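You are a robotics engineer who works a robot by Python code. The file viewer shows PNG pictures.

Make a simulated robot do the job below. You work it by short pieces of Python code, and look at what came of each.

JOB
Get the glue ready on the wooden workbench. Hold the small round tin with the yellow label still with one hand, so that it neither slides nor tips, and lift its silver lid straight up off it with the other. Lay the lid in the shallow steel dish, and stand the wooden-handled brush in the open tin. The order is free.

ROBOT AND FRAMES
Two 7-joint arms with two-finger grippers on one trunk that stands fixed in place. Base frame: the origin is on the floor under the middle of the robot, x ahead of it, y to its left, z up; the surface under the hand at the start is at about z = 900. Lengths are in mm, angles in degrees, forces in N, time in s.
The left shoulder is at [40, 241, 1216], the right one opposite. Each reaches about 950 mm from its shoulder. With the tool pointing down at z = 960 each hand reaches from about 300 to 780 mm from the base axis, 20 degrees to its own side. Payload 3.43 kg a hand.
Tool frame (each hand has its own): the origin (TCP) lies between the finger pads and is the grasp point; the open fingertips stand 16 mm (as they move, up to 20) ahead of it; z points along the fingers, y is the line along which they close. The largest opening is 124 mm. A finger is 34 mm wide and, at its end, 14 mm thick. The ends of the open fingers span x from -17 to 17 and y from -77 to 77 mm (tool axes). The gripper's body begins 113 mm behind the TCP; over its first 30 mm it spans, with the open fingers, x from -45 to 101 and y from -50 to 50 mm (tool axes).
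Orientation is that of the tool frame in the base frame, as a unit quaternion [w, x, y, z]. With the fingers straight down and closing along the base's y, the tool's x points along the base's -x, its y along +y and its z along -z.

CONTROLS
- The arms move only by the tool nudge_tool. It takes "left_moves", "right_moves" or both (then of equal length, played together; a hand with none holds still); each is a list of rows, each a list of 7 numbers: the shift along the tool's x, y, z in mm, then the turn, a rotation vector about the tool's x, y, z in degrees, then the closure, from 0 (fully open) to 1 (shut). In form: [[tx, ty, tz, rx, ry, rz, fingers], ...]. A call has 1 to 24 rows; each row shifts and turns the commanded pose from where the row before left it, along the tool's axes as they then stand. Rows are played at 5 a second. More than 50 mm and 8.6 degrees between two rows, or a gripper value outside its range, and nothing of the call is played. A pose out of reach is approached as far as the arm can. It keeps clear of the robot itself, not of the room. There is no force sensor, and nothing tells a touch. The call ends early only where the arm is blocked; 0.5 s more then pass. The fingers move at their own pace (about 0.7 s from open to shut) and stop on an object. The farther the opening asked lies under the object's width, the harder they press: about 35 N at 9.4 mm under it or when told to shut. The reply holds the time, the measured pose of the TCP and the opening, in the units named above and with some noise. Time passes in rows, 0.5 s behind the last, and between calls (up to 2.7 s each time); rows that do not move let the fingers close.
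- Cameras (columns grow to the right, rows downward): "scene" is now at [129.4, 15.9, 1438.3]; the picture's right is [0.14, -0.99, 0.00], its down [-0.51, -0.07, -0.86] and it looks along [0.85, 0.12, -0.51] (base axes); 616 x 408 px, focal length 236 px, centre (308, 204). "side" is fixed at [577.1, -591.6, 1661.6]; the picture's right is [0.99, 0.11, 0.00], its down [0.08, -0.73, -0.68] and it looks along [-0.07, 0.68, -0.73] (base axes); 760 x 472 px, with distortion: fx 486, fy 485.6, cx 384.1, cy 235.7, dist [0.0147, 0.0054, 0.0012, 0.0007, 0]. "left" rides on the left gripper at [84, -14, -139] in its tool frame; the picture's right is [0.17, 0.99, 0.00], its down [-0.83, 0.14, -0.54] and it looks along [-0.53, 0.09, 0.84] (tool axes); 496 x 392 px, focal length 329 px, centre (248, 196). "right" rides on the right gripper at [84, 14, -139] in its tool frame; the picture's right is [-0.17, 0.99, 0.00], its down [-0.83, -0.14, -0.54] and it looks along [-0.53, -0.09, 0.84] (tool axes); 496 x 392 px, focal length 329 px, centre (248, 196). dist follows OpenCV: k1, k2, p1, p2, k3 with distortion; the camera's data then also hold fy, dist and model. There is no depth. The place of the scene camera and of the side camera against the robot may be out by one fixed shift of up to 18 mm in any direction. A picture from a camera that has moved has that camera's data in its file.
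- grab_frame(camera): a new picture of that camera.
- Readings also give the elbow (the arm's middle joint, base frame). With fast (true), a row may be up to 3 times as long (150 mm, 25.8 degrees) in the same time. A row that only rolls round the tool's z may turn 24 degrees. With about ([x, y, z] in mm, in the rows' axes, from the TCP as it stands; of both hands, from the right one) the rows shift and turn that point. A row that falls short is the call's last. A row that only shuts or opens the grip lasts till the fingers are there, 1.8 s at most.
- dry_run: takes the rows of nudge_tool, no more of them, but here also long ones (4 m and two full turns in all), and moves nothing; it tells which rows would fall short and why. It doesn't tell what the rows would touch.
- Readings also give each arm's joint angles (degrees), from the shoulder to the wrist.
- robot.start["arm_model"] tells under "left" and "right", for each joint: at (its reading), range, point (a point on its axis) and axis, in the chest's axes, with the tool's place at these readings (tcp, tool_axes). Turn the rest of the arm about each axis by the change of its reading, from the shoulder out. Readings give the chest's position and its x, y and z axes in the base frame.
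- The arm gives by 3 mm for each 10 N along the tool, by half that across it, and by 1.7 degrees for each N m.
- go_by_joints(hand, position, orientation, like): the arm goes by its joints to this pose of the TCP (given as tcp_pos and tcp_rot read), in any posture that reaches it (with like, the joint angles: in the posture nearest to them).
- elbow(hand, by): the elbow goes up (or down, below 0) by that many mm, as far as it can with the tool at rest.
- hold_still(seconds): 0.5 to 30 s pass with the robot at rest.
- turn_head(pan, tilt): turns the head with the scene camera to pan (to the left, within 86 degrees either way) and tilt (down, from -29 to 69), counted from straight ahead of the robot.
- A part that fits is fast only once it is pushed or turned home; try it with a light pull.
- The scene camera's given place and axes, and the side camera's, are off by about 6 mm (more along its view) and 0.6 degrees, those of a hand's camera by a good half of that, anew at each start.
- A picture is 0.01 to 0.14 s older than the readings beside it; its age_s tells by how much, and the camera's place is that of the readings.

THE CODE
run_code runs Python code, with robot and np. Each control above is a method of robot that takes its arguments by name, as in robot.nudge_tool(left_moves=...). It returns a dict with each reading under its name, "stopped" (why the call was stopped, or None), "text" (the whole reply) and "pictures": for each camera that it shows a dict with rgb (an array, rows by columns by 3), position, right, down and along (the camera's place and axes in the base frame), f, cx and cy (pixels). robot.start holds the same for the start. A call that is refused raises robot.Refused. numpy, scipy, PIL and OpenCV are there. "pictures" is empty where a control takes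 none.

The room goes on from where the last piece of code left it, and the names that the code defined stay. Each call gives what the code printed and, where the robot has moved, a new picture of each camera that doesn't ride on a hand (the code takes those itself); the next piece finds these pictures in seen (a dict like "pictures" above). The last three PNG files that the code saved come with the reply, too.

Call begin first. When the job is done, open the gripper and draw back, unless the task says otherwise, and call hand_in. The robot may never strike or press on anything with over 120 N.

Request:
begin()

```text
The code runs in /workdir/runs/start0.
clock: 0.0
left_tcp_pos: [289.8, 179.2, 1216.4]
left_tcp_rot: [0.0, -0.059, 0.998, 0.0]
left_gripper_width: 124.2
left_joint angles: [112.8, 46.7, -65.0, 129.7, -103.5, 140.3, -133.7]
left_elbow: [283.3, 489.7, 1331.5]
right_tcp_pos: [326.7, -94.3, 1207.8]
right_tcp_rot: [0.001, -0.059, 0.998, -0.001]
right_gripper_width: 123.9
right_joint angles: [109.1, 31.1, -67.0, 120.9, -110.1, 137.9, -140.7]
right_elbow: [345.7, -404.7, 1332.5]
chest position: [0.5, 0.3, 1215.6]
chest axes: [[1.0, 0.0, 0.0], [0.0, 1.0, 0.0], [0.0, 0.0, 1.0]]
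head pan, tilt: [8.3, 30.8]
at 0 s; pictures: scene, side
```

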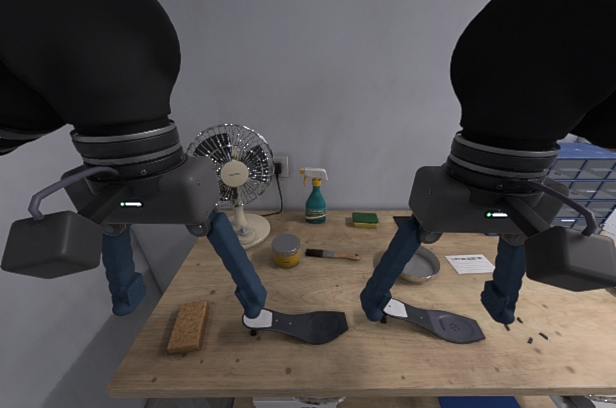

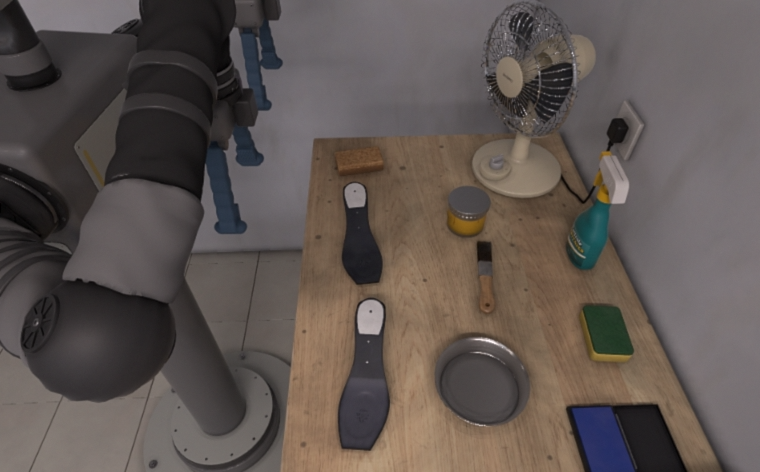

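```python
from PIL import Image
import cv2, json
s=robot.start
for k,v in s.items():
    if k not in('pictures','text'): print(k, v)
for k,p in s['pictures'].items():
    print(k,{a:(b if a!='rgb' else b.shape) for a,b in p.items()})
def crop(p,box,sc,name):
    im=Image.fromarray(p['rgb'] if isinstance(p,dict) else p).crop(box)
    im=im.resize((im.width*sc,im.height*sc),Image.BICUBIC); im.save(name)
crop(s['pictures']['side'],(400,160,600,440),4,'a.png')
crop(s['pictures']['scene'],(220,190,460,310),5,'b.png')
```

```text
stopped None
clock 0.0
left_tcp_pos [289.8, 179.2, 1216.4]
left_tcp_rot [0.0, -0.059, 0.998, 0.0]
left_gripper_width 124.2
left_joint angles [112.8, 46.7, -65.0, 129.7, -103.5, 140.3, -133.7]
left_elbow [283.3, 489.7, 1331.5]
right_tcp_pos [326.7, -94.3, 1207.8]
right_tcp_rot [0.001, -0.059, 0.998, -0.001]
right_gripper_width 123.9
right_joint angles [109.1, 31.1, -67.0, 120.9, -110.1, 137.9, -140.7]
right_elbow [345.7, -404.7, 1332.5]
chest position [0.5, 0.3, 1215.6]
chest axes [[1.0, 0.0, 0.0], [0.0, 1.0, 0.0], [0.0, 0.0, 1.0]]
head pan, tilt [8.3, 30.8]
arm_model {'left': {'at': [112.76, 46.66, -64.97, 129.68, -103.46, 140.28, -133.66], 'range': [[-66.0, 170.0], [-23.0, 147.0], [-147.0, 147.0], [2.0, 144.0], [-164.0, 164.0], [-164.0, 164.0], [-172.0, 172.0]], 'point': [[40.0, 168.3, 0.0], [40.0, 241.2, 0.0], [109.5, 321.2, 29.2], [285.7, 488.2, 117.4], [303.1, 392.9, 171.5], [289.0, 179.5, 245.4], [289.0, 179.5, 190.4]], 'axis': [[0.0, -1.0, 0.0], [-0.3869, 0.0, 0.9221], [-0.6329, -0.7273, -0.2655], [0.6343, -0.2903, -0.7165], [0.0624, 0.943, -0.3269], [0.5523, 0.6671, 0.4999], [0.0, 0.0003, 1.0]], 'slides': [False, False, False, False, False, False, False], 'tcp': [289.0, 179.5, 0.4], 'tool_axes': [[-0.9931, -0.117, 0.0001], [-0.117, 0.9931, -0.0003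], [0.0, -0.0003, -1.0]]}, 'right': {'at': [109.06, 31.14, -67.02, 120.92, -110.08, 137.91, -140.74], 'range': [[-66.0, 170.0], [-23.0, 147.0], [-147.0, 147.0], [2.0, 144.0], [-164.0, 164.0], [-164.0, 164.0], [-172.0, 172.0]], 'point': [[40.0, -168.4, 0.0], [40.0, -241.3, 0.0], [128.9, -298.1, 30.7], [346.4, -406.0, 118.7], [358.5, -307.0, 167.3], [327.0, -93.9, 236.6], [327.0, -93.9, 181.6]], 'axis': [[0.0, -1.0, 0.0], [0.3265, 0.0, -0.9452], [0.809, -0.5171, 0.2795], [-0.4914, -0.3342, 0.8042], [-0.139, 0.9417, 0.3064], [-0.6227, 0.6019, -0.5], [-0.0001, 0.0002, -1.0]], 'slides': [False, False, False, False, False, False, False], 'tcp': [327.0, -93.9, -8.4], 'tool_axes': [[-0.9932, -0.1169, 0.0001], [-0.1169, 0.9932, 0.0002], [-0.0001, 0.0002, -1.0]]}}
scene {'position': array([ 129.4,   15.9, 1438.3]), 'right': array([ 0.1444, -0.9895,  0.    ]), 'down': array([-0.5073, -0.074 , -0.8586]), 'along': array([ 0.8496,  0.124 , -0.5126]), 'f': 236.3, 'cx': 308.0, 'cy': 204.0, 'age_s': 0.039, 'rgb': (408, 616, 3)}
right {'position': array([ 241.7,  -88.7, 1346.7]), 'right': array([ 0.0488,  0.9988, -0.001 ]), 'down': array([ 0.8418, -0.0405,  0.5383]), 'along': array([ 0.5377, -0.0272, -0.8427]), 'f': 328.9, 'cx': 248.0, 'cy': 196.0, 'age_s': 0.041, 'rgb': (392, 496, 3)}
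left {'position': array([ 207.2,  156.2, 1354.3]), 'right': array([-2.814e-01,  9.595e-01,  2.000e-04]), 'down': array([0.8084, 0.237 , 0.5388]), 'along': array([ 0.517 ,  0.1519, -0.8424]), 'f': 328.9, 'cx': 248.0, 'cy': 196.0, 'age_s': 0.024, 'rgb': (392, 496, 3)}
side {'position': array([ 577.1, -591.6, 1661.6]), 'right': array([0.9942, 0.1076, 0.    ]), 'down': array([ 0.0787, -0.7268, -0.6823]), 'along': array([-0.0734,  0.6784, -0.731 ]), 'f': 486.0, 'cx': 384.1, 'cy': 235.7, 'fy': 485.6, 'dist': array([0.0147, 0.0054, 0.0012, 0.0007, 0.    ]), 'model': 'radial', 'age_s': 0.062, 'rgb': (472, 760, 3)}
at 0 s; pictures: a.png, b.png
```

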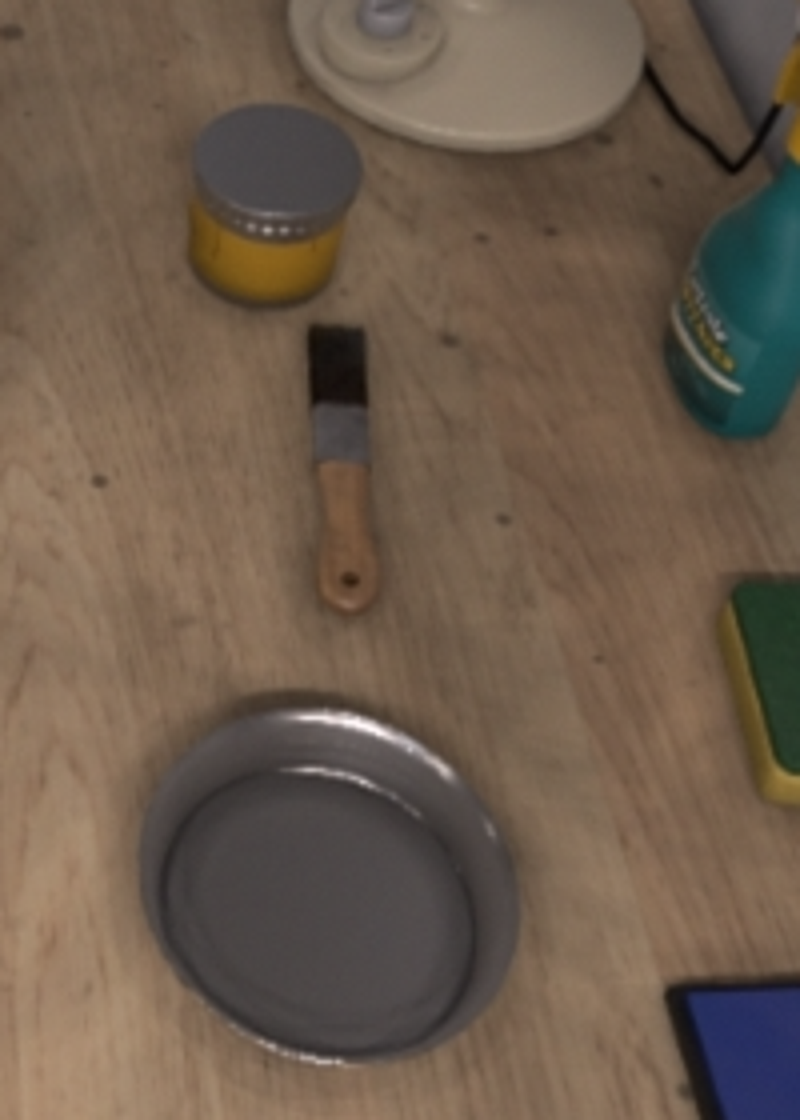

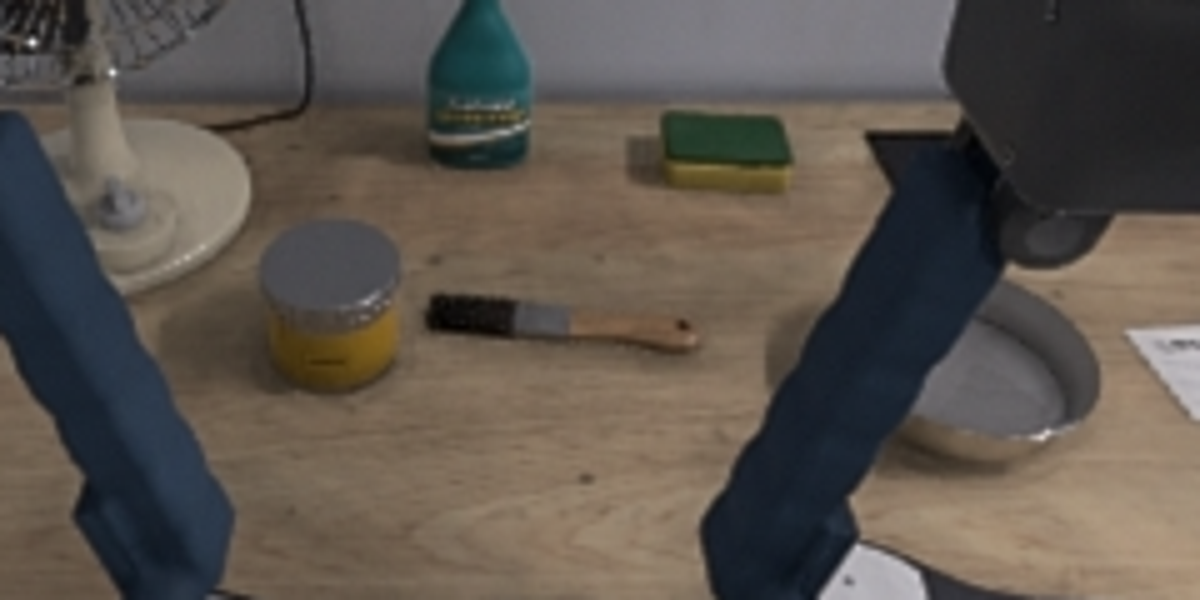

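```python
from scipy.spatial.transform import Rotation as Rot
np.set_printoptions(precision=1,suppress=True)
def ray(p,u,v):
    if 'dist' in p:
        K=np.array([[p['f'],0,p['cx']],[0,p.get('fy',p['f']),p['cy']],[0,0,1]])
        x,y=cv2.undistortPoints(np.array([[[u,v]]],float),K,np.array(p['dist']))[0,0]
    else:
        x,y=(u-p['cx'])/p['f'],(v-p['cy'])/p['f']
    d=x*np.array(p['right'])+y*np.array(p['down'])+np.array(p['along'])
    return np.array(p['position'],float),d/np.linalg.norm(d)
def onz(p,u,v,z):
    o,d=ray(p,u,v); return o+d*(z-o[2])/d[2]
def tri(*obs):
    A=np.zeros((3,3));b=np.zeros(3);rs=[ray(*o) for o in obs]
    for o,d in rs:
        M=np.eye(3)-np.outer(d,d);A+=M;b+=M@o
    x=np.linalg.solve(A,b)
    return x,[round(float(np.linalg.norm(np.cross(x-o,d))),1) for o,d in rs]
def proj(p,X):
    X=np.atleast_2d(X)-np.array(p['position'])
    c=np.stack([X@np.array(p['right']),X@np.array(p['down']),X@np.array(p['along'])],1)
    if 'dist' in p:
        K=np.array([[p['f'],0,p['cx']],[0,p.get('fy',p['f']),p['cy']],[0,0,1]])
        return cv2.projectPoints(c,np.zeros(3),np.zeros(3),K,np.array(p['dist']))[0][:,0]
    return np.stack([p['cx']+p['f']*c[:,0]/c[:,2],p['cy']+p['f']*c[:,1]/c[:,2]],1)
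P=s['pictures'];sd=P['side'];sc=P['scene']
def A(x,y):return (sd,400+x/4,160+y/4)
def B(x,y):return (sc,220+x/5,190+y/5)
print('lid',tri(A(278,163),B(331,265)))
print('hole',tri(A(349,580),B(683,325)))
print('bristle tip',tri(A(336,326),B(428,310)))
print('ferrule',tri(A(341,433),B(542,317)))
print('dish',onz(*A(330,885),925),onz(*A(318,915),902))
print('lid edges',onz(*A(194,163),960),onz(*A(363,168),960))
Image.fromarray(P['left']['rgb']).resize((992,784)).save('a.png')
Image.fromarray(P['right']['rgb']).resize((992,784)).save('b.png')
```

```text
lid (array([672.1, 163.9, 970.2]), [3.4, 3.4])
hole (array([709.6, -54.6, 914.6]), [2.1, 2.1])
bristle tip (array([709.4, 110.3, 907.4]), [3.5, 3.5])
ferrule (array([709. ,  35.4, 910.9]), [3.0, 3.0])
dish [ 695.9 -211.   925. ] [ 694.2 -212.9  902. ]
lid edges [631.2 174.9 960. ] [719.8 180.6 960. ]
at 0 s; pictures: a.png, b.png
```

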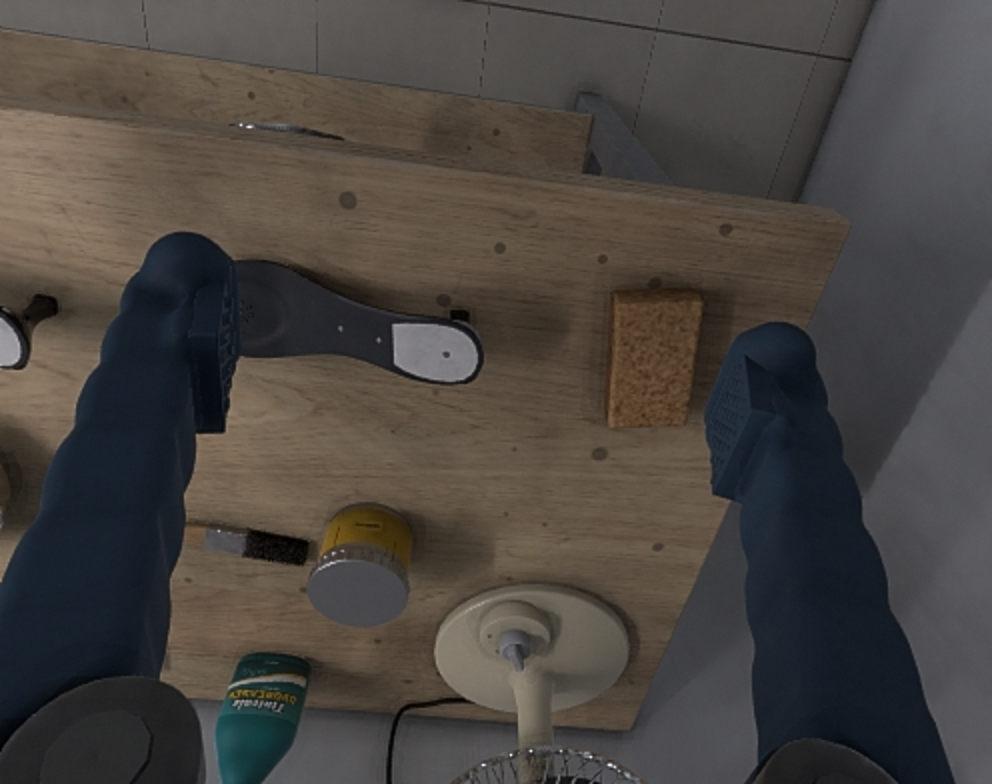

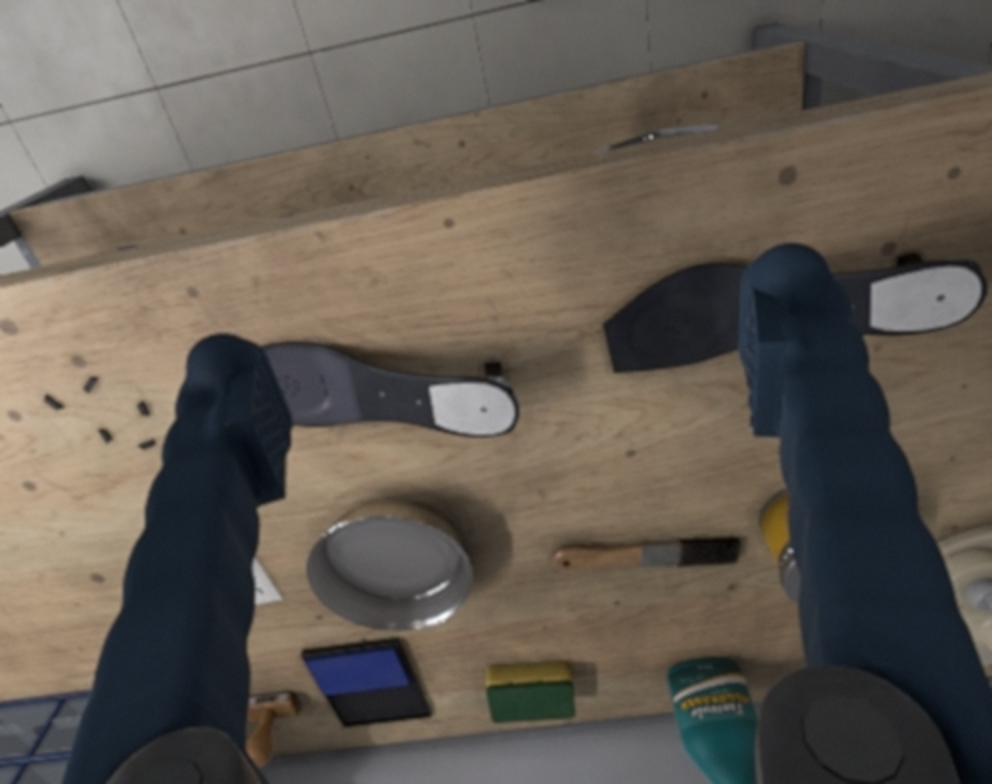

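```python
lf=P['left'];rt=P['right']
def L(x,y):return (lf,x/2,y/2)
def R_(x,y):return (rt,x/2,y/2)
print('lid',tri(A(278,163),B(331,265),L(358,593)))
print('lid l+scene',tri(B(331,265),L(358,593)))
print('lid l+side',tri(A(278,163),L(358,593)))
print('hole',tri(A(349,580),B(683,325),R_(566,563)))
print('heel L hole',tri(L(445,354),R_(940,298),(sd,355.5,191)))
print('heel R hole',tri(R_(484,409),(sd,370,311)))
print('knot',tri(L(347,200),R_(788,175)))
print('knot',tri(L(499,247),R_(954,173)))
print('knot',tri(R_(631,453),A(99,481),B(586,478)))
print('fan knob',tri(L(514,650),A(385,10),B(122,203)))
print('fan hub',tri((sd,509,77),(sc,234,174)))
print('fan base',onz(*L(530,648),915),onz(*L(435,652),915),onz(*L(628,648),915),onz(*L(530,586),915))
print('spray top',tri((sd,612,160),(sc,318,170)),onz(sd,583,258,905))
crop(lf,(120,220,260,330),7,'a.png')
crop(sd,(310,130,420,460),3,'b.png')
crop(sd,(440,0,660,280),4,'c.png')
```

```text
lid (array([673.4, 166.6, 968.9]), [2.3, 5.0, 2.9])
lid l+scene (array([699.4, 169.7, 945.9]), [2.4, 2.4])
lid l+side (array([674.1, 169.2, 969.7]), [0.1, 0.1])
hole (array([710.2, -51.4, 913.5]), [1.0, 4.8, 4.9])
heel L hole (array([430.6, 185.4, 959.2]), [0.8, 0.8, 0.2])
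heel R hole (array([ 503. , -112.9,  954.5]), [3.4, 3.4])
knot (array([362.2,  96.1, 907.2]), [0.8, 0.8])
knot (array([366.1, 205. , 905.6]), [1.3, 1.3])
knot (array([592.3,   4.3, 900.4]), [4.8, 1.1, 4.8])
fan knob (array([739.8, 328.7, 947.3]), [2.2, 2.3, 4.2])
fan hub (array([ 727.6,  322.5, 1164.3]), [4.1, 4.1])
fan base [774.5 360.1 915. ] [809.2 265.5 915. ] [745.4 459.4 915. ] [683.4 330.6 915. ]
spray top (array([ 885.9,   97.5, 1134.2]), [13.4, 13.4]) [910.3  92.6 905. ]
at 0 s; pictures: a.png, b.png, c.png
```

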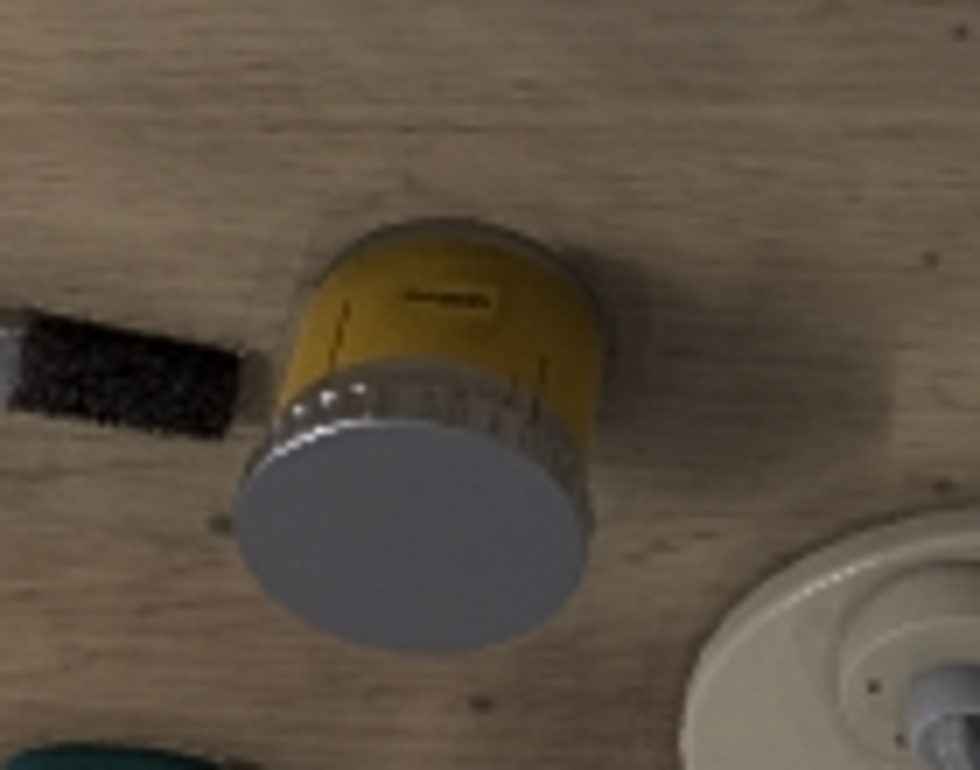

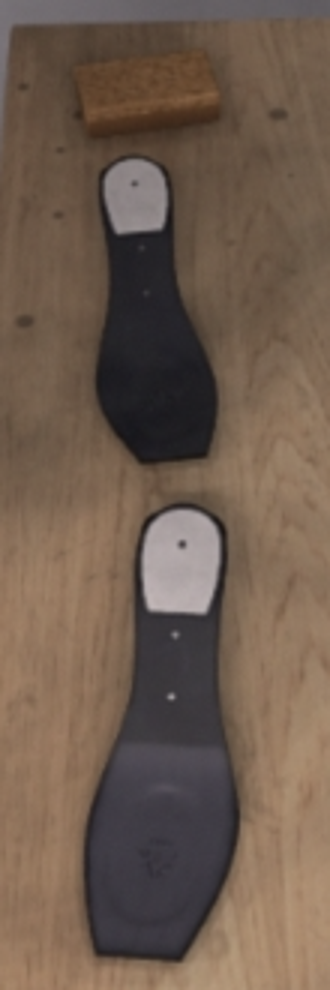

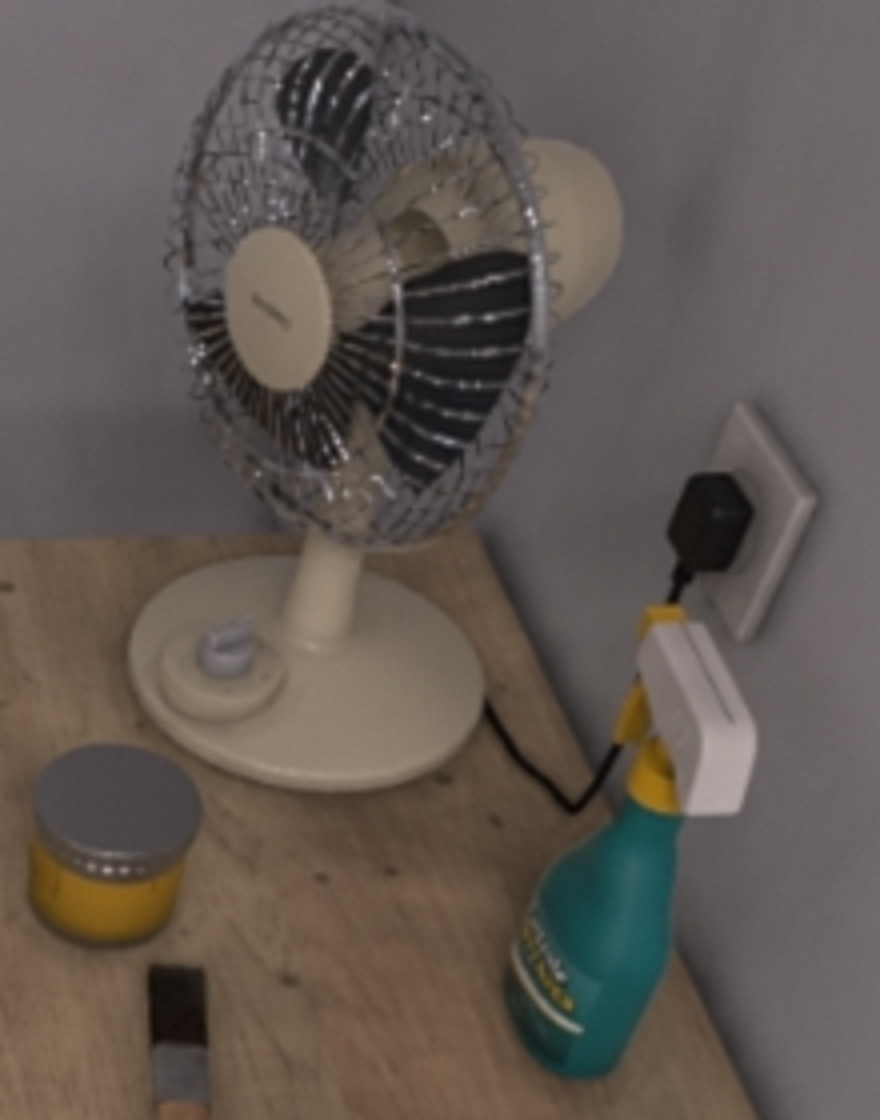

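```python
from scipy.optimize import least_squares
AM=s['arm_model'];CH=np.array(s['chest position'])
def fk(h,q,allp=False):
    m=AM[h];R=np.eye(3);t=np.zeros(3);pts=[]
    for i in range(7):
        a=np.array(m['axis'][i]);a=a/np.linalg.norm(a);p=np.array(m['point'][i])
        pts.append(R@p+t+CH)
        Ri=Rot.from_rotvec(a*np.radians(q[i]-m['at'][i])).as_matrix()
        t=t+R@(p-Ri@p);R=R@Ri
    T=np.array(m['tool_axes']).T
    out=(R@np.array(m['tcp'])+t+CH,R@T)
    return out+(np.array(pts),) if allp else out
def ori(az,el,up=True,roll=0):
    a,e=np.radians([az,el])
    z=np.array([np.cos(a)*np.cos(e),np.sin(a)*np.cos(e),-np.sin(e)])
    x=np.array([np.cos(a)*np.sin(e),np.sin(a)*np.sin(e),np.cos(e)])
    if not up:x=-x
    return np.stack([x,np.cross(z,x),z],1)@Rot.from_euler('z',roll,degrees=True).as_matrix()
def q2R(q):return Rot.from_quat([q[1],q[2],q[3],q[0]]).as_matrix()
def R2q(R):
    q=Rot.from_matrix(R).as_quat();return [float(q[3]),float(q[0]),float(q[1]),float(q[2])]
def ik(h,p,R,q0,w=0.02):
    rg=np.array(AM[h]['range']);q0=np.clip(q0,rg[:,0]+3.1,rg[:,1]-3.1)
    def f(q):
        a,b=fk(h,q);return np.r_[a-p,np.degrees(Rot.from_matrix(R.T@b).as_rotvec())*3,w*(q-q0)]
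    r=least_squares(f,q0,bounds=(rg[:,0]+3,rg[:,1]-3));return r.x,np.linalg.norm(r.fun[:6])
def iks(h,p,R,n=14):
    rg=np.array(AM[h]['range']);out=[];rs=np.random.RandomState(0)
    for i in range(n):
        q0=np.array(AM[h]['at']) if i==0 else rs.uniform(rg[:,0],rg[:,1])
        q,e=ik(h,np.array(p,float),R,q0,0.005)
        if e<1.5:out.append((q,fk(h,q,True)[2][3]))
    return out
for name,h,p,R in [('L up',"left",[674,168,925],ori(-35,25)),('R lid up','right',[674,168,962],ori(50,55)),('R lid dn','right',[674,168,962],ori(50,55,False))]:
    print(name)
    for q,e in iks(h,p,R):print('  ',q,e)
crop(sc,(80,190,280,340),5,'a.png')
crop(sd,(180,0,300,250),4,'b.png')
```

```text
L up
   [  19.6    5.     4.   101.4 -161.    79.4  -57.7] [192.2 275.6 882.5]
   [  28.9   38.9  -32.9  101.4 -141.7   45.2  -13.7] [206.4 458.2 969.2]
   [  64.6   53.9  -86.1  101.4 -159.7   20.6   45.8] [ 259.1  519.1 1114. ]
   [  61.1   53.7  -81.4  101.4   35.3  -21.7 -129.8] [ 254.5  518.3 1102.8]
   [  62.2   53.8  -82.9  101.4   33.8  -21.3 -127.9] [ 256.   518.7 1106.5]
   [  57.5   53.3  -76.5  101.4 -152.1   23.2   32.7] [ 249.8  516.9 1091. ]
   [  19.6    5.     4.   101.4 -161.    79.4  -57.7] [192.2 275.6 882.5]
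   [ 104.5   40.7 -144.   101.4  -35.8  -29.2  -24.2] [ 327.3  466.4 1263.6]
R lid up
   [  63.7   -5.1  -52.8   65.  -161.    88.7  -22.8] [ 373.9 -183.4 1072. ]
   [  80.1    1.7  -82.6   65.  -129.    68.2   -4. ] [ 402.7 -220.5 1156.6]
   [ 103.4   -3.9 -123.8   65.   -79.7   36.9    5.4] [ 398.2 -190.3 1283. ]
   [  76.4    1.   -76.3   65.    84.8  -72.8 -146.9] [ 398.7 -216.8 1136.8]
   [  64.4   -4.6  -54.3   65.    72.   -87.8 -150.3] [ 375.9 -186.4 1075.4]
   [  63.7   -5.1  -52.8   65.  -161.    88.7  -22.8] [ 373.9 -183.4 1072. ]
   [  61.7   -6.7  -48.7   65.    68.5  -91.2 -151.7] [ 368.1 -174.7 1062.8]
R lid dn
   [  72.9   -0.1  -70.1   65.  -142.2   77.2  169. ] [ 393.6 -210.9 1118.2]
   [ 54.7 -14.8 -32.2  65.   56.7 -99.7  22.1] [ 341.4 -131.4 1035.2]
   [  51.9  -20.   -23.2   65.    49.2 -102.9   17.5] [ 325.6 -104.1 1028.3]
   [ 55.3 -14.  -33.7  65.   57.8 -99.1  22.7] [ 343.8 -135.5 1036.9]
at 0 s; pictures: a.png, b.png
```

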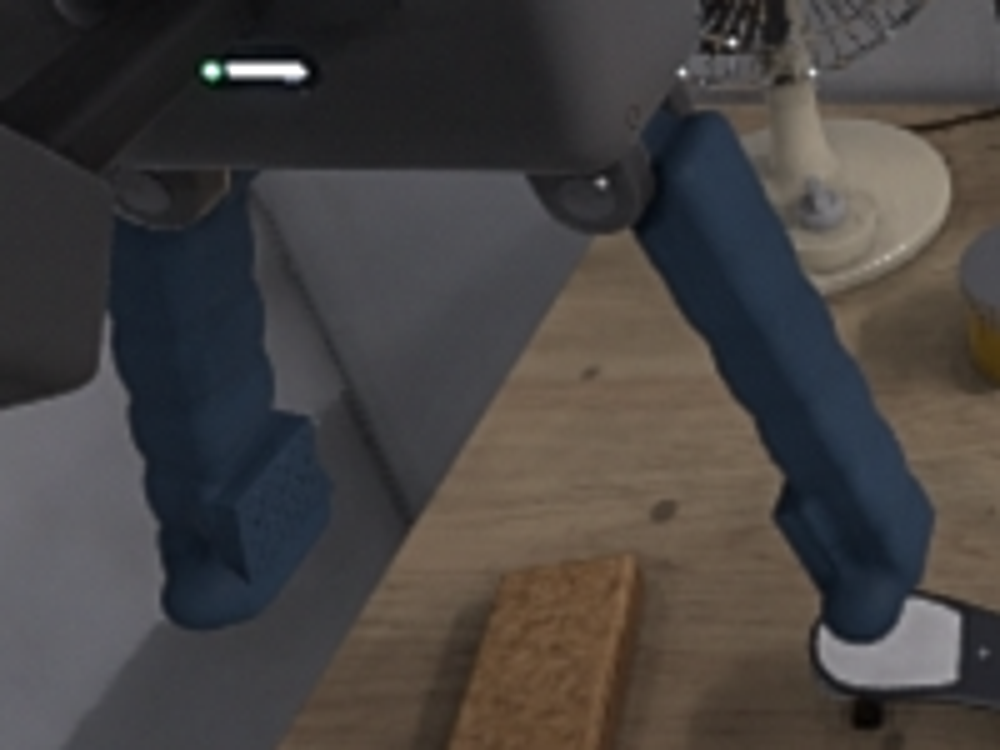

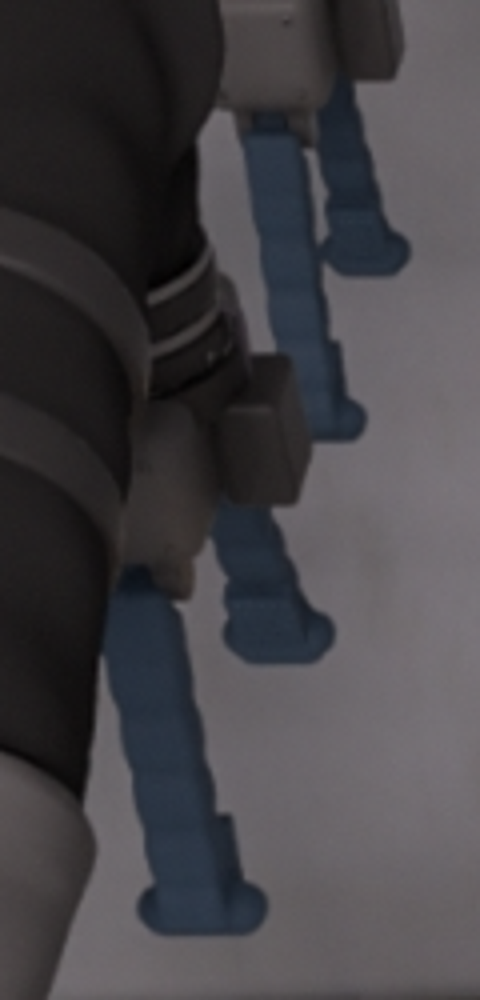

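```python
ST={'r':robot.start}
GR={'left':0.0,'right':0.0}
CMD={h:(np.array(s[h+'_tcp_pos'],float),q2R(s[h+'_tcp_rot'])) for h in('left','right')}
def pose(h):
    r=ST['r'];return np.array(r[h+'_tcp_pos'],float),q2R(r[h+'_tcp_rot'])
def upd(r):
    if 'left_tcp_pos' in r: ST['r']=r
    return r
def show(h):
    r=ST['r'];p,R=pose(h)
    e=Rot.from_matrix(CMD[h][1].T@R).as_rotvec(degrees=True)
    print(h,'p',p,'err',p-CMD[h][0],'rerr',e,'w',r[h+'_gripper_width'],'q',r[h+'_joint angles'],'elb',r[h+'_elbow'],'t',r['clock'])
def mkrows(p0,R0,p1,R1,g,step=25,ang=6,n=None):
    rv=Rot.from_matrix(R0.T@R1).as_rotvec(degrees=True)
    if n is None:n=max(1,int(np.ceil(np.linalg.norm(p1-p0)/step)),int(np.ceil(np.linalg.norm(rv)/ang)))
    rows=[];R=R0
    for i in range(n):
        rows.append([float(x) for x in np.r_[R.T@(p1-p0)/n,rv/n,g]])
        R=R@Rot.from_rotvec(rv/n,degrees=True).as_matrix()
    return rows
def play(h,rows):
    for i in range(0,len(rows),24):
        ch=rows[i:i+24]
        r=upd(robot.nudge_tool(**{h+'_moves':ch}))
        p,R=CMD[h]
        for w in ch:
            p=p+R@np.array(w[:3]);R=R@Rot.from_rotvec(w[3:6],degrees=True).as_matrix()
        CMD[h]=(p,R);GR[h]=ch[-1][6]
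        if r['stopped']:
            print('STOPPED',r['stopped'],r['text']);CMD[h]=pose(h);return False
    return True
def move(h,p=None,R=None,g=None,step=25,ang=6,d=None,quiet=False):
    p0,R0=CMD[h]
    p=p0 if p is None else np.array(p,float)
    if d is not None:p=p+np.array(d,float)
    R=R0 if R is None else R
    ok=play(h,mkrows(p0,R0,p,R,GR[h] if g is None else g,step,ang))
    if not quiet:show(h)
    return ok
def dry(h,p,R):
    p0,R0=CMD[h]
    r=robot.dry_run(**{h+'_moves':mkrows(p0,R0,np.array(p,float),R,GR[h],n=12)});print(r['text'])
def grip(h,g):
    ok=play(h,[[0,0,0,0,0,0,g]]*2);show(h)
def grab(c):
    r=robot.grab_frame(camera=c);return r['pictures'][c]
def save(p,name,sc=2):
    im=Image.fromarray(p['rgb']);im.resize((im.width*sc,im.height*sc),Image.BICUBIC).save(name)
grip('left',0.3)
a=grab('left');save(a,'a.png')
b=grab('scene');crop(b,(80,190,280,340),5,'b.png')
print(ST['r']['text'])
```

```text
left p [ 289.8  179.2 1216.4] err [0. 0. 0.] rerr [0. 0. 0.] w 86.7 q [112.8, 46.7, -65.0, 129.7, -103.5, 140.3, -133.7] elb [283.3, 489.7, 1331.5] t 0.9
clock: 0.9
left_tcp_pos: [289.8, 179.2, 1216.4]
left_tcp_rot: [0.0, -0.059, 0.998, 0.0]
left_gripper_width: 86.7
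left_joint angles: [112.8, 46.7, -65.0, 129.7, -103.5, 140.3, -133.7]
left_elbow: [283.3, 489.7, 1331.5]
right_tcp_pos: [326.7, -94.3, 1207.8]
right_tcp_rot: [0.001, -0.059, 0.998, -0.001]
right_gripper_width: 123.9
right_joint angles: [109.1, 31.1, -67.0, 120.9, -110.1, 137.9, -140.7]
right_elbow: [345.7, -404.7, 1332.5]
left joints allow a turn about the tool's z of: [40.0, -310.0]
chest position: [0.5, 0.3, 1215.6]
chest axes: [[1.0, 0.0, 0.0], [0.0, 1.0, 0.0], [0.0, 0.0, 1.0]]
head pan, tilt: [8.3, 30.8]
at 1 s; pictures: scene, side, a.png, b.png
```

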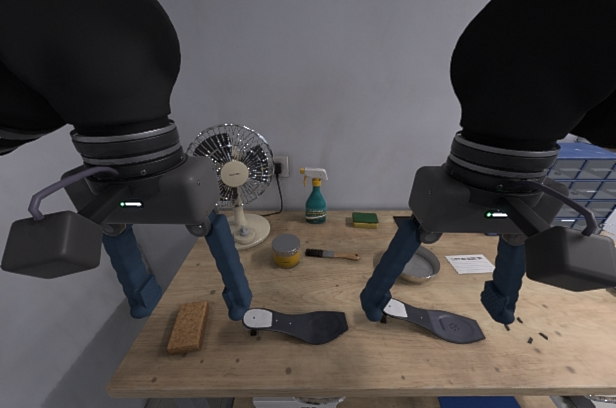

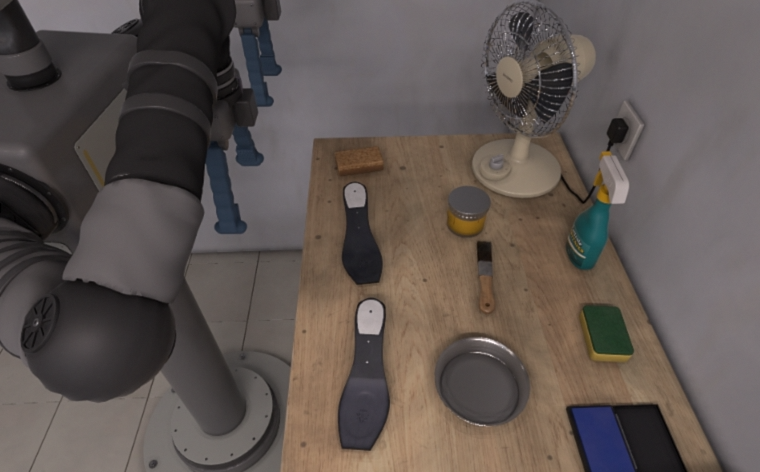

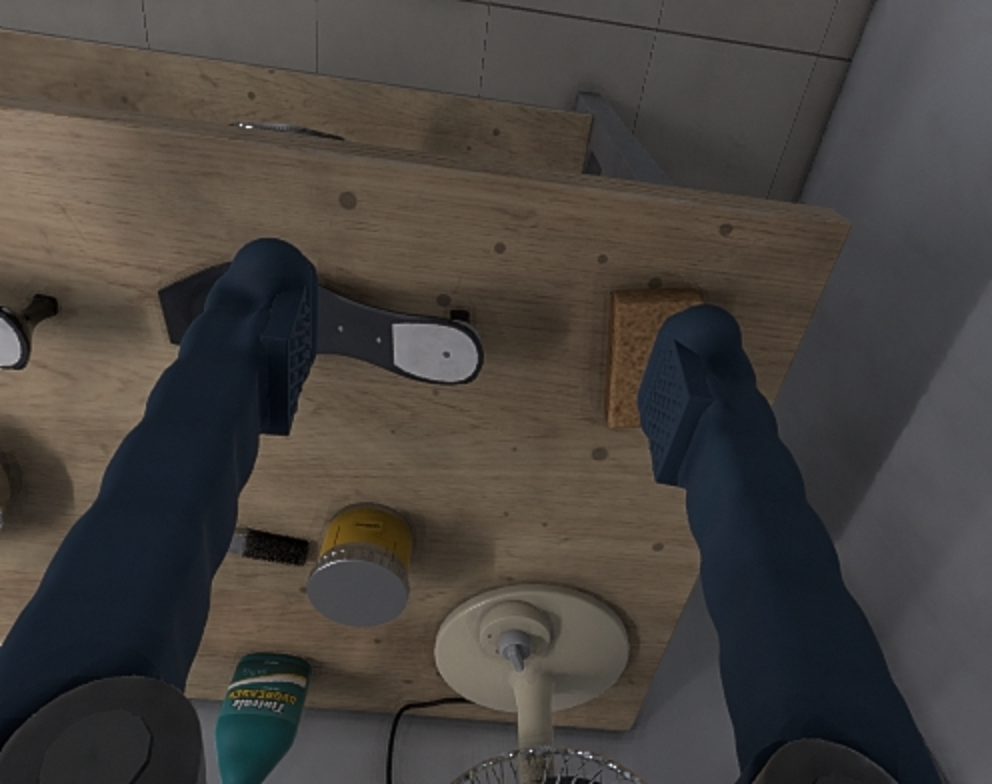

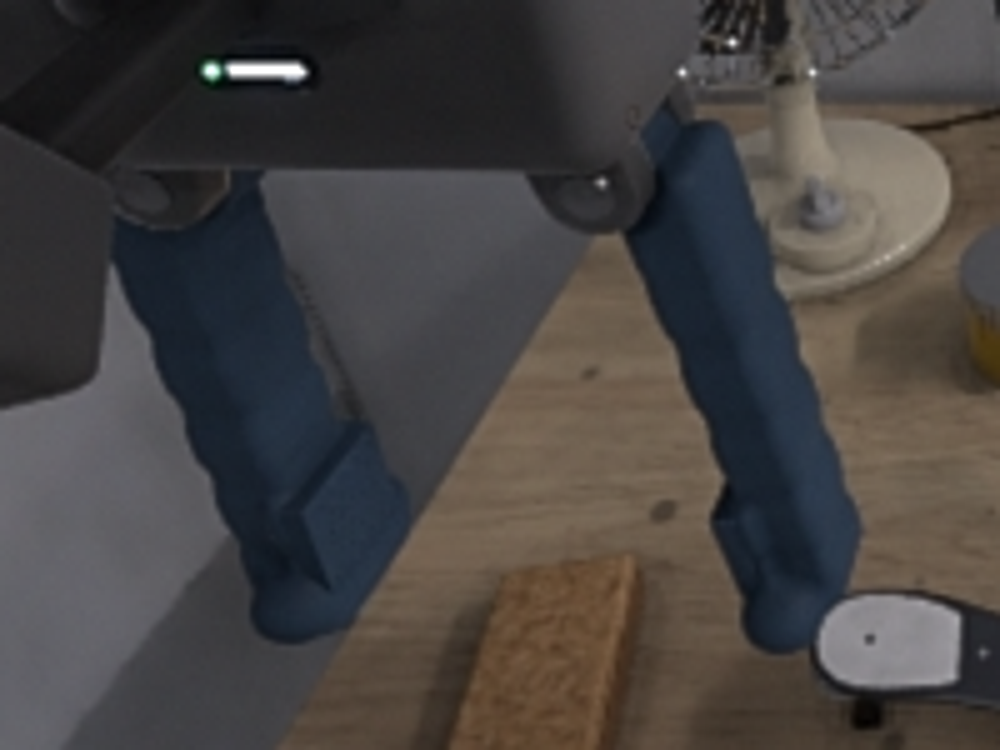

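```python
p,R=pose('left')
for n,u,v in [('near tip',(676,341),(328,588)),('near back',(697,398),(298,517)),('far back',(655,480),(362,425)),('far tip',(640,400),(408,500)),('ball',(703,340),(288,606))]:
    X,e=tri((a,u[0]/2,u[1]/2),(b,80+v[0]/5,190+v[1]/5));print(n,R.T@(X-p),e)
crop(a,(100,100,400,280),4,'a.png')
grip('left',1.0)
a2=grab('left');crop(a2,(100,100,400,280),4,'b.png')
b2=grab('scene');crop(b2,(80,190,280,340),5,'c.png')
```

```text
near tip [ 8.4 50.7 23.3] [0.5, 0.5]
near back [ 2.9 53.9  4.4] [1.1, 1.1]
far back [-14.9  45.6  -7.5] [1.8, 1.8]
far tip [-13.6  45.5  22.2] [1.5, 1.5]
ball [ 8.9 60.5 28. ] [1.7, 1.7]
left p [ 289.8  179.1 1216.4] err [ 0.  -0.1  0. ] rerr [0. 0. 0.] w 0.0 q [112.8, 46.7, -65.0, 129.7, -103.5, 140.3, -133.7] elb [283.3, 489.7, 1331.5] t 2.4
at 2 s; pictures: scene, side, a.png, b.png, c.png
```

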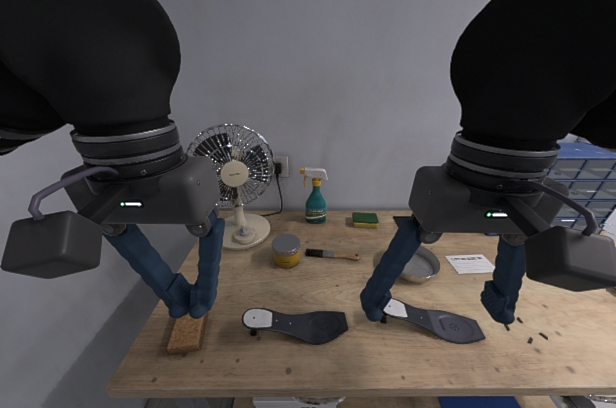

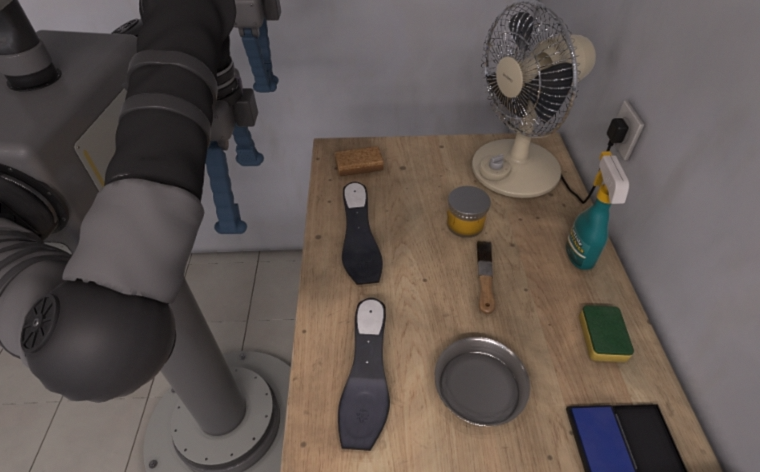

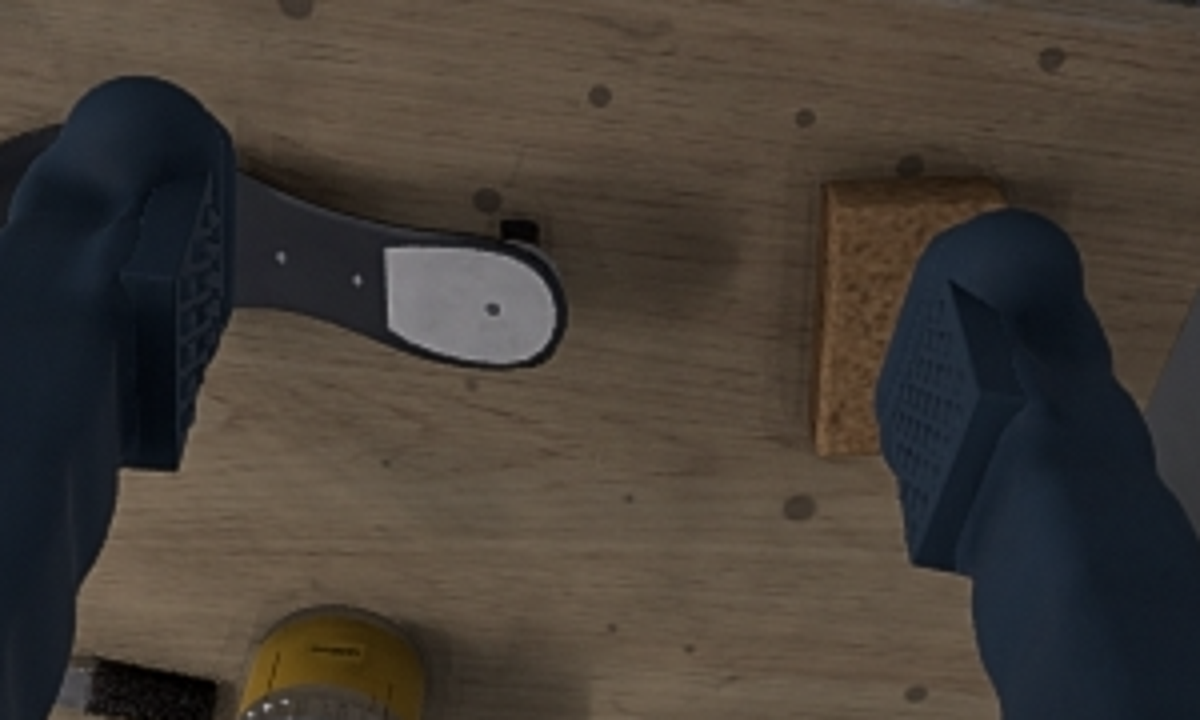

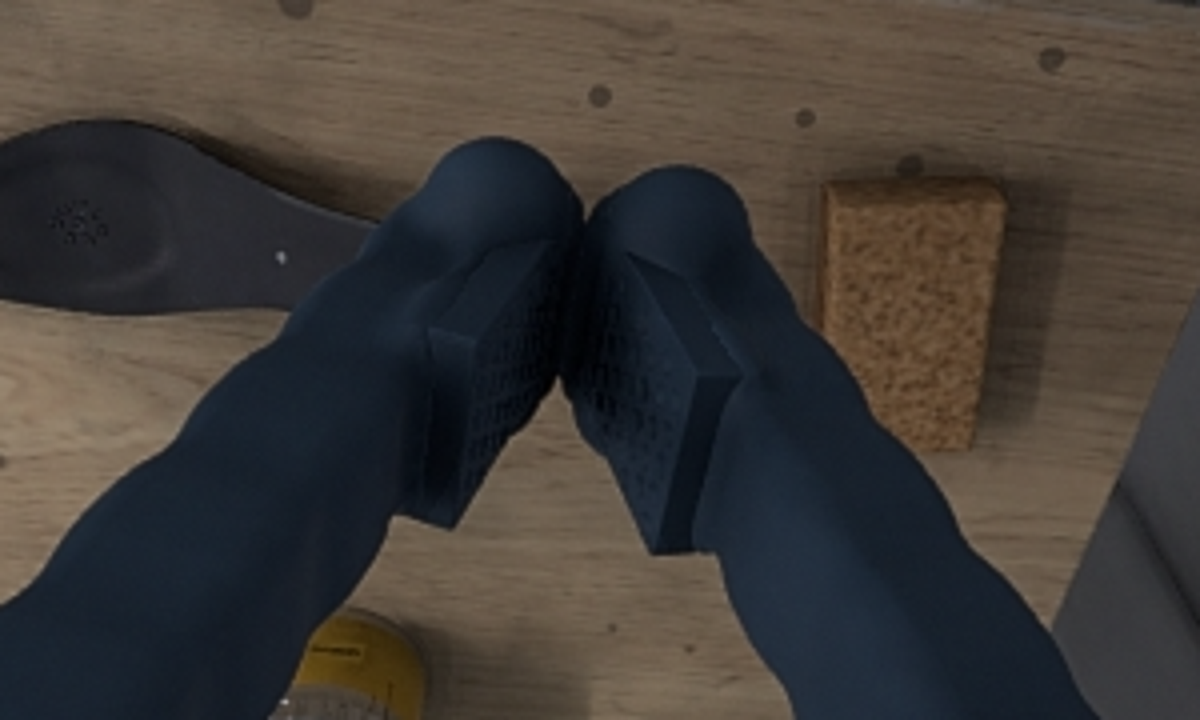

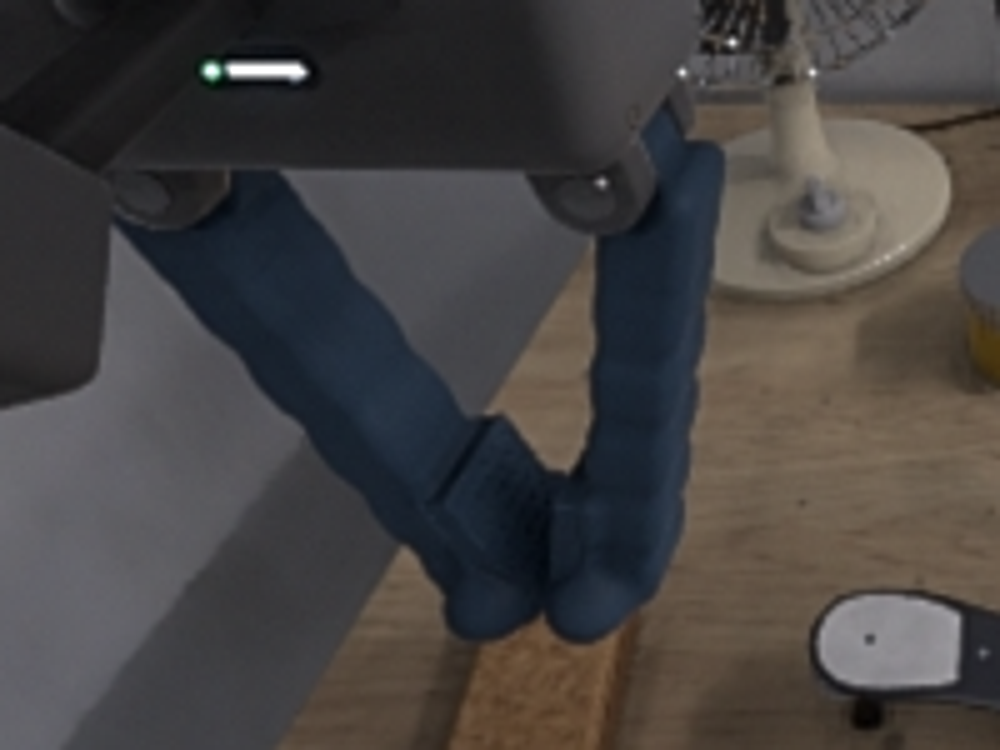

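```python
def toolray(pic,h,u,v,pr=None):
    p,R=pr or pose(h);o,d=ray(pic,u,v);return R.T@(o-p),R.T@d
def onx(pic,u,v,x):
    o,d=toolray(pic,'left',100+u/4,100+v/4);return o+d*(x-o[0])/d[0]
for hw in (9,11,13):
    print(hw,'w87: +y near tip',onx(a,950,283,hw),'near back',onx(a,981,398,hw),'far back',onx(a,914,566,-hw),'| -y near tip',onx(a,213,172,hw),'nb',onx(a,178,277,hw),'fb',onx(a,178,468,-hw))
    print(hw,'w0: +y near tip',onx(a2,628,253,hw),'near back',onx(a2,696,375,hw),'far back',onx(a2,652,553,-hw),'| -y near tip',onx(a2,550,240,hw),'nb',onx(a2,476,337,hw),'fb',onx(a2,453,527,-hw))
print('ball87',onx(a,1015,272,10),onx(a,138,145,10));print('ball0',onx(a2,675,235,10),onx(a2,497,215,10))
grip('left',0.0)
```

```text
9 w87: +y near tip [ 9.  49.4 20.6] near back [ 9.  46.1 -8.9] far back [ -9.   41.3 -19. ] | -y near tip [  9.  -49.8  20.1] nb [  9.  -46.9  -7.9] fb [ -9.  -44.  -18.9]
9 w0: +y near tip [ 9.   4.5 14.9] near back [  9.   11.6 -12.9] far back [ -9.    9.7 -23. ] | -y near tip [ 9.  -5.7 15.2] nb [  9.  -13.3 -11.5] fb [ -9.  -12.9 -23. ]
11 w87: +y near tip [11.  47.7 16.4] near back [ 11.   44.6 -12.3] far back [-11.   42.5 -16.5] | -y near tip [ 11.  -48.8  15.9] nb [ 11.  -46.  -11.3] fb [-11.  -44.7 -16.4]
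11 w0: +y near tip [11.   4.1 10.8] near back [ 11.   11.  -16.2] far back [-11.   10.2 -20.5] | -y near tip [11.  -5.9 11.2] nb [ 11.  -13.3 -14.9] fb [-11.  -12.9 -20.5]
13 w87: +y near tip [13.  46.1 12.2] near back [ 13.   43.  -15.7] far back [-13.   43.7 -14. ] | -y near tip [ 13.  -47.8  11.7] nb [ 13.  -45.1 -14.7] fb [-13.  -45.4 -13.9]
13 w0: +y near tip [13.   3.6  6.8] near back [ 13.   10.3 -19.5] far back [-13.   10.7 -18.1] | -y near tip [13.  -6.1  7.1] nb [ 13.  -13.3 -18.2] fb [-13.  -12.9 -18.1]
ball87 [10.  59.6 25.1] [ 10.  -60.   22.6]
ball0 [10.  10.8 20.3] [ 10.  -12.9  18.1]
left p [ 289.8  179.2 1216.4] err [0. 0. 0.] rerr [0. 0. 0.] w 123.7 q [112.8, 46.7, -65.0, 129.7, -103.5, 140.3, -133.7] elb [283.3, 489.7, 1331.5] t 3.8
at 4 s; pictures: scene, side
```

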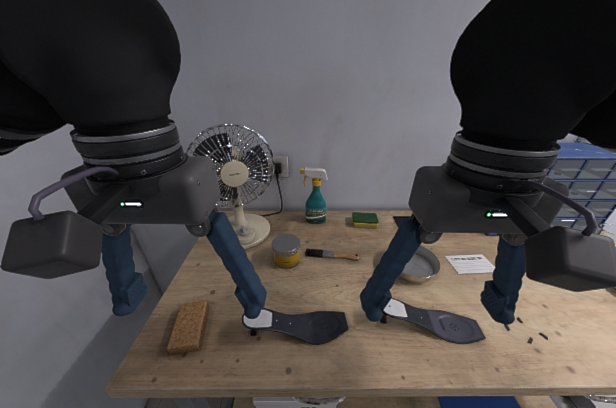

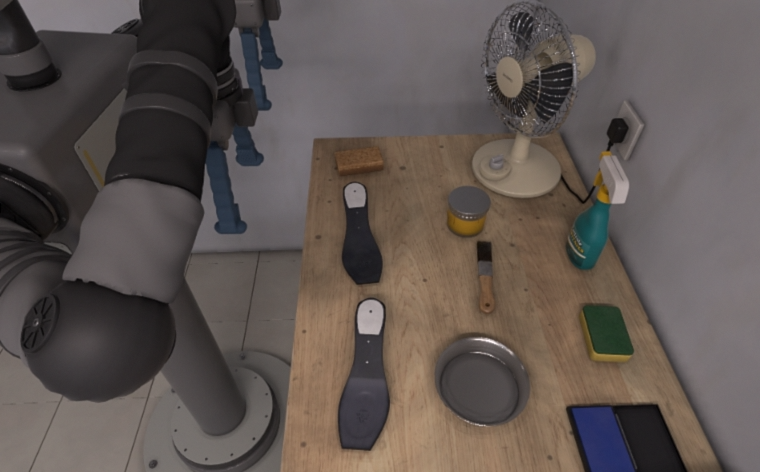

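```python
def path(h,wps,step=30,ang=7,start=None):
    p0,R0=start or CMD[h];rows=[]
    for p,R in wps:
        p=np.array(p,float);rows+=mkrows(p0,R0,p,R,GR[h],step,ang);p0,R0=p,R
    return rows
def drypath(h,wps,n=None):
    p0,R0=CMD[h];rows=[];n=n or 24//len(wps)
    for p,R in wps:
        p=np.array(p,float);rows+=mkrows(p0,R0,p,R,GR[h],n=n);p0,R0=p,R
    print(robot.dry_run(**{h+'_moves':rows})['text'])
Rz=lambda a:Rot.from_euler('z',a,degrees=True).as_matrix()
R0=CMD['left'][1]
wps=[([380,280,1150],R0@Rz(-60)),([420,300,1130],ori(-45,75,True,60)),([500,290,1100],ori(-45,55)),([570,270,1030],ori(-45,30)),([674,168,925],ori(-45,22))]
p0,Rp=CMD['left']
for p,R in wps:
    print(np.linalg.norm(Rot.from_matrix(Rp.T@R).as_rotvec(degrees=True)),Rot.from_matrix(Rp.T@R).as_rotvec(degrees=True));Rp=R
drypath('left',wps)
```

```text
59.99999999999999 [  0.   0. -60.]
17.09975215582842 [13.5  6.6 -8.2]
62.94989777837098 [ 10.5  18.1 -59.4]
24.999999999999996 [-0. 25.  0.]
7.999999999999997 [0. 8. 0.]
every row is in reach
at 4 s; pictures: scene, side
```

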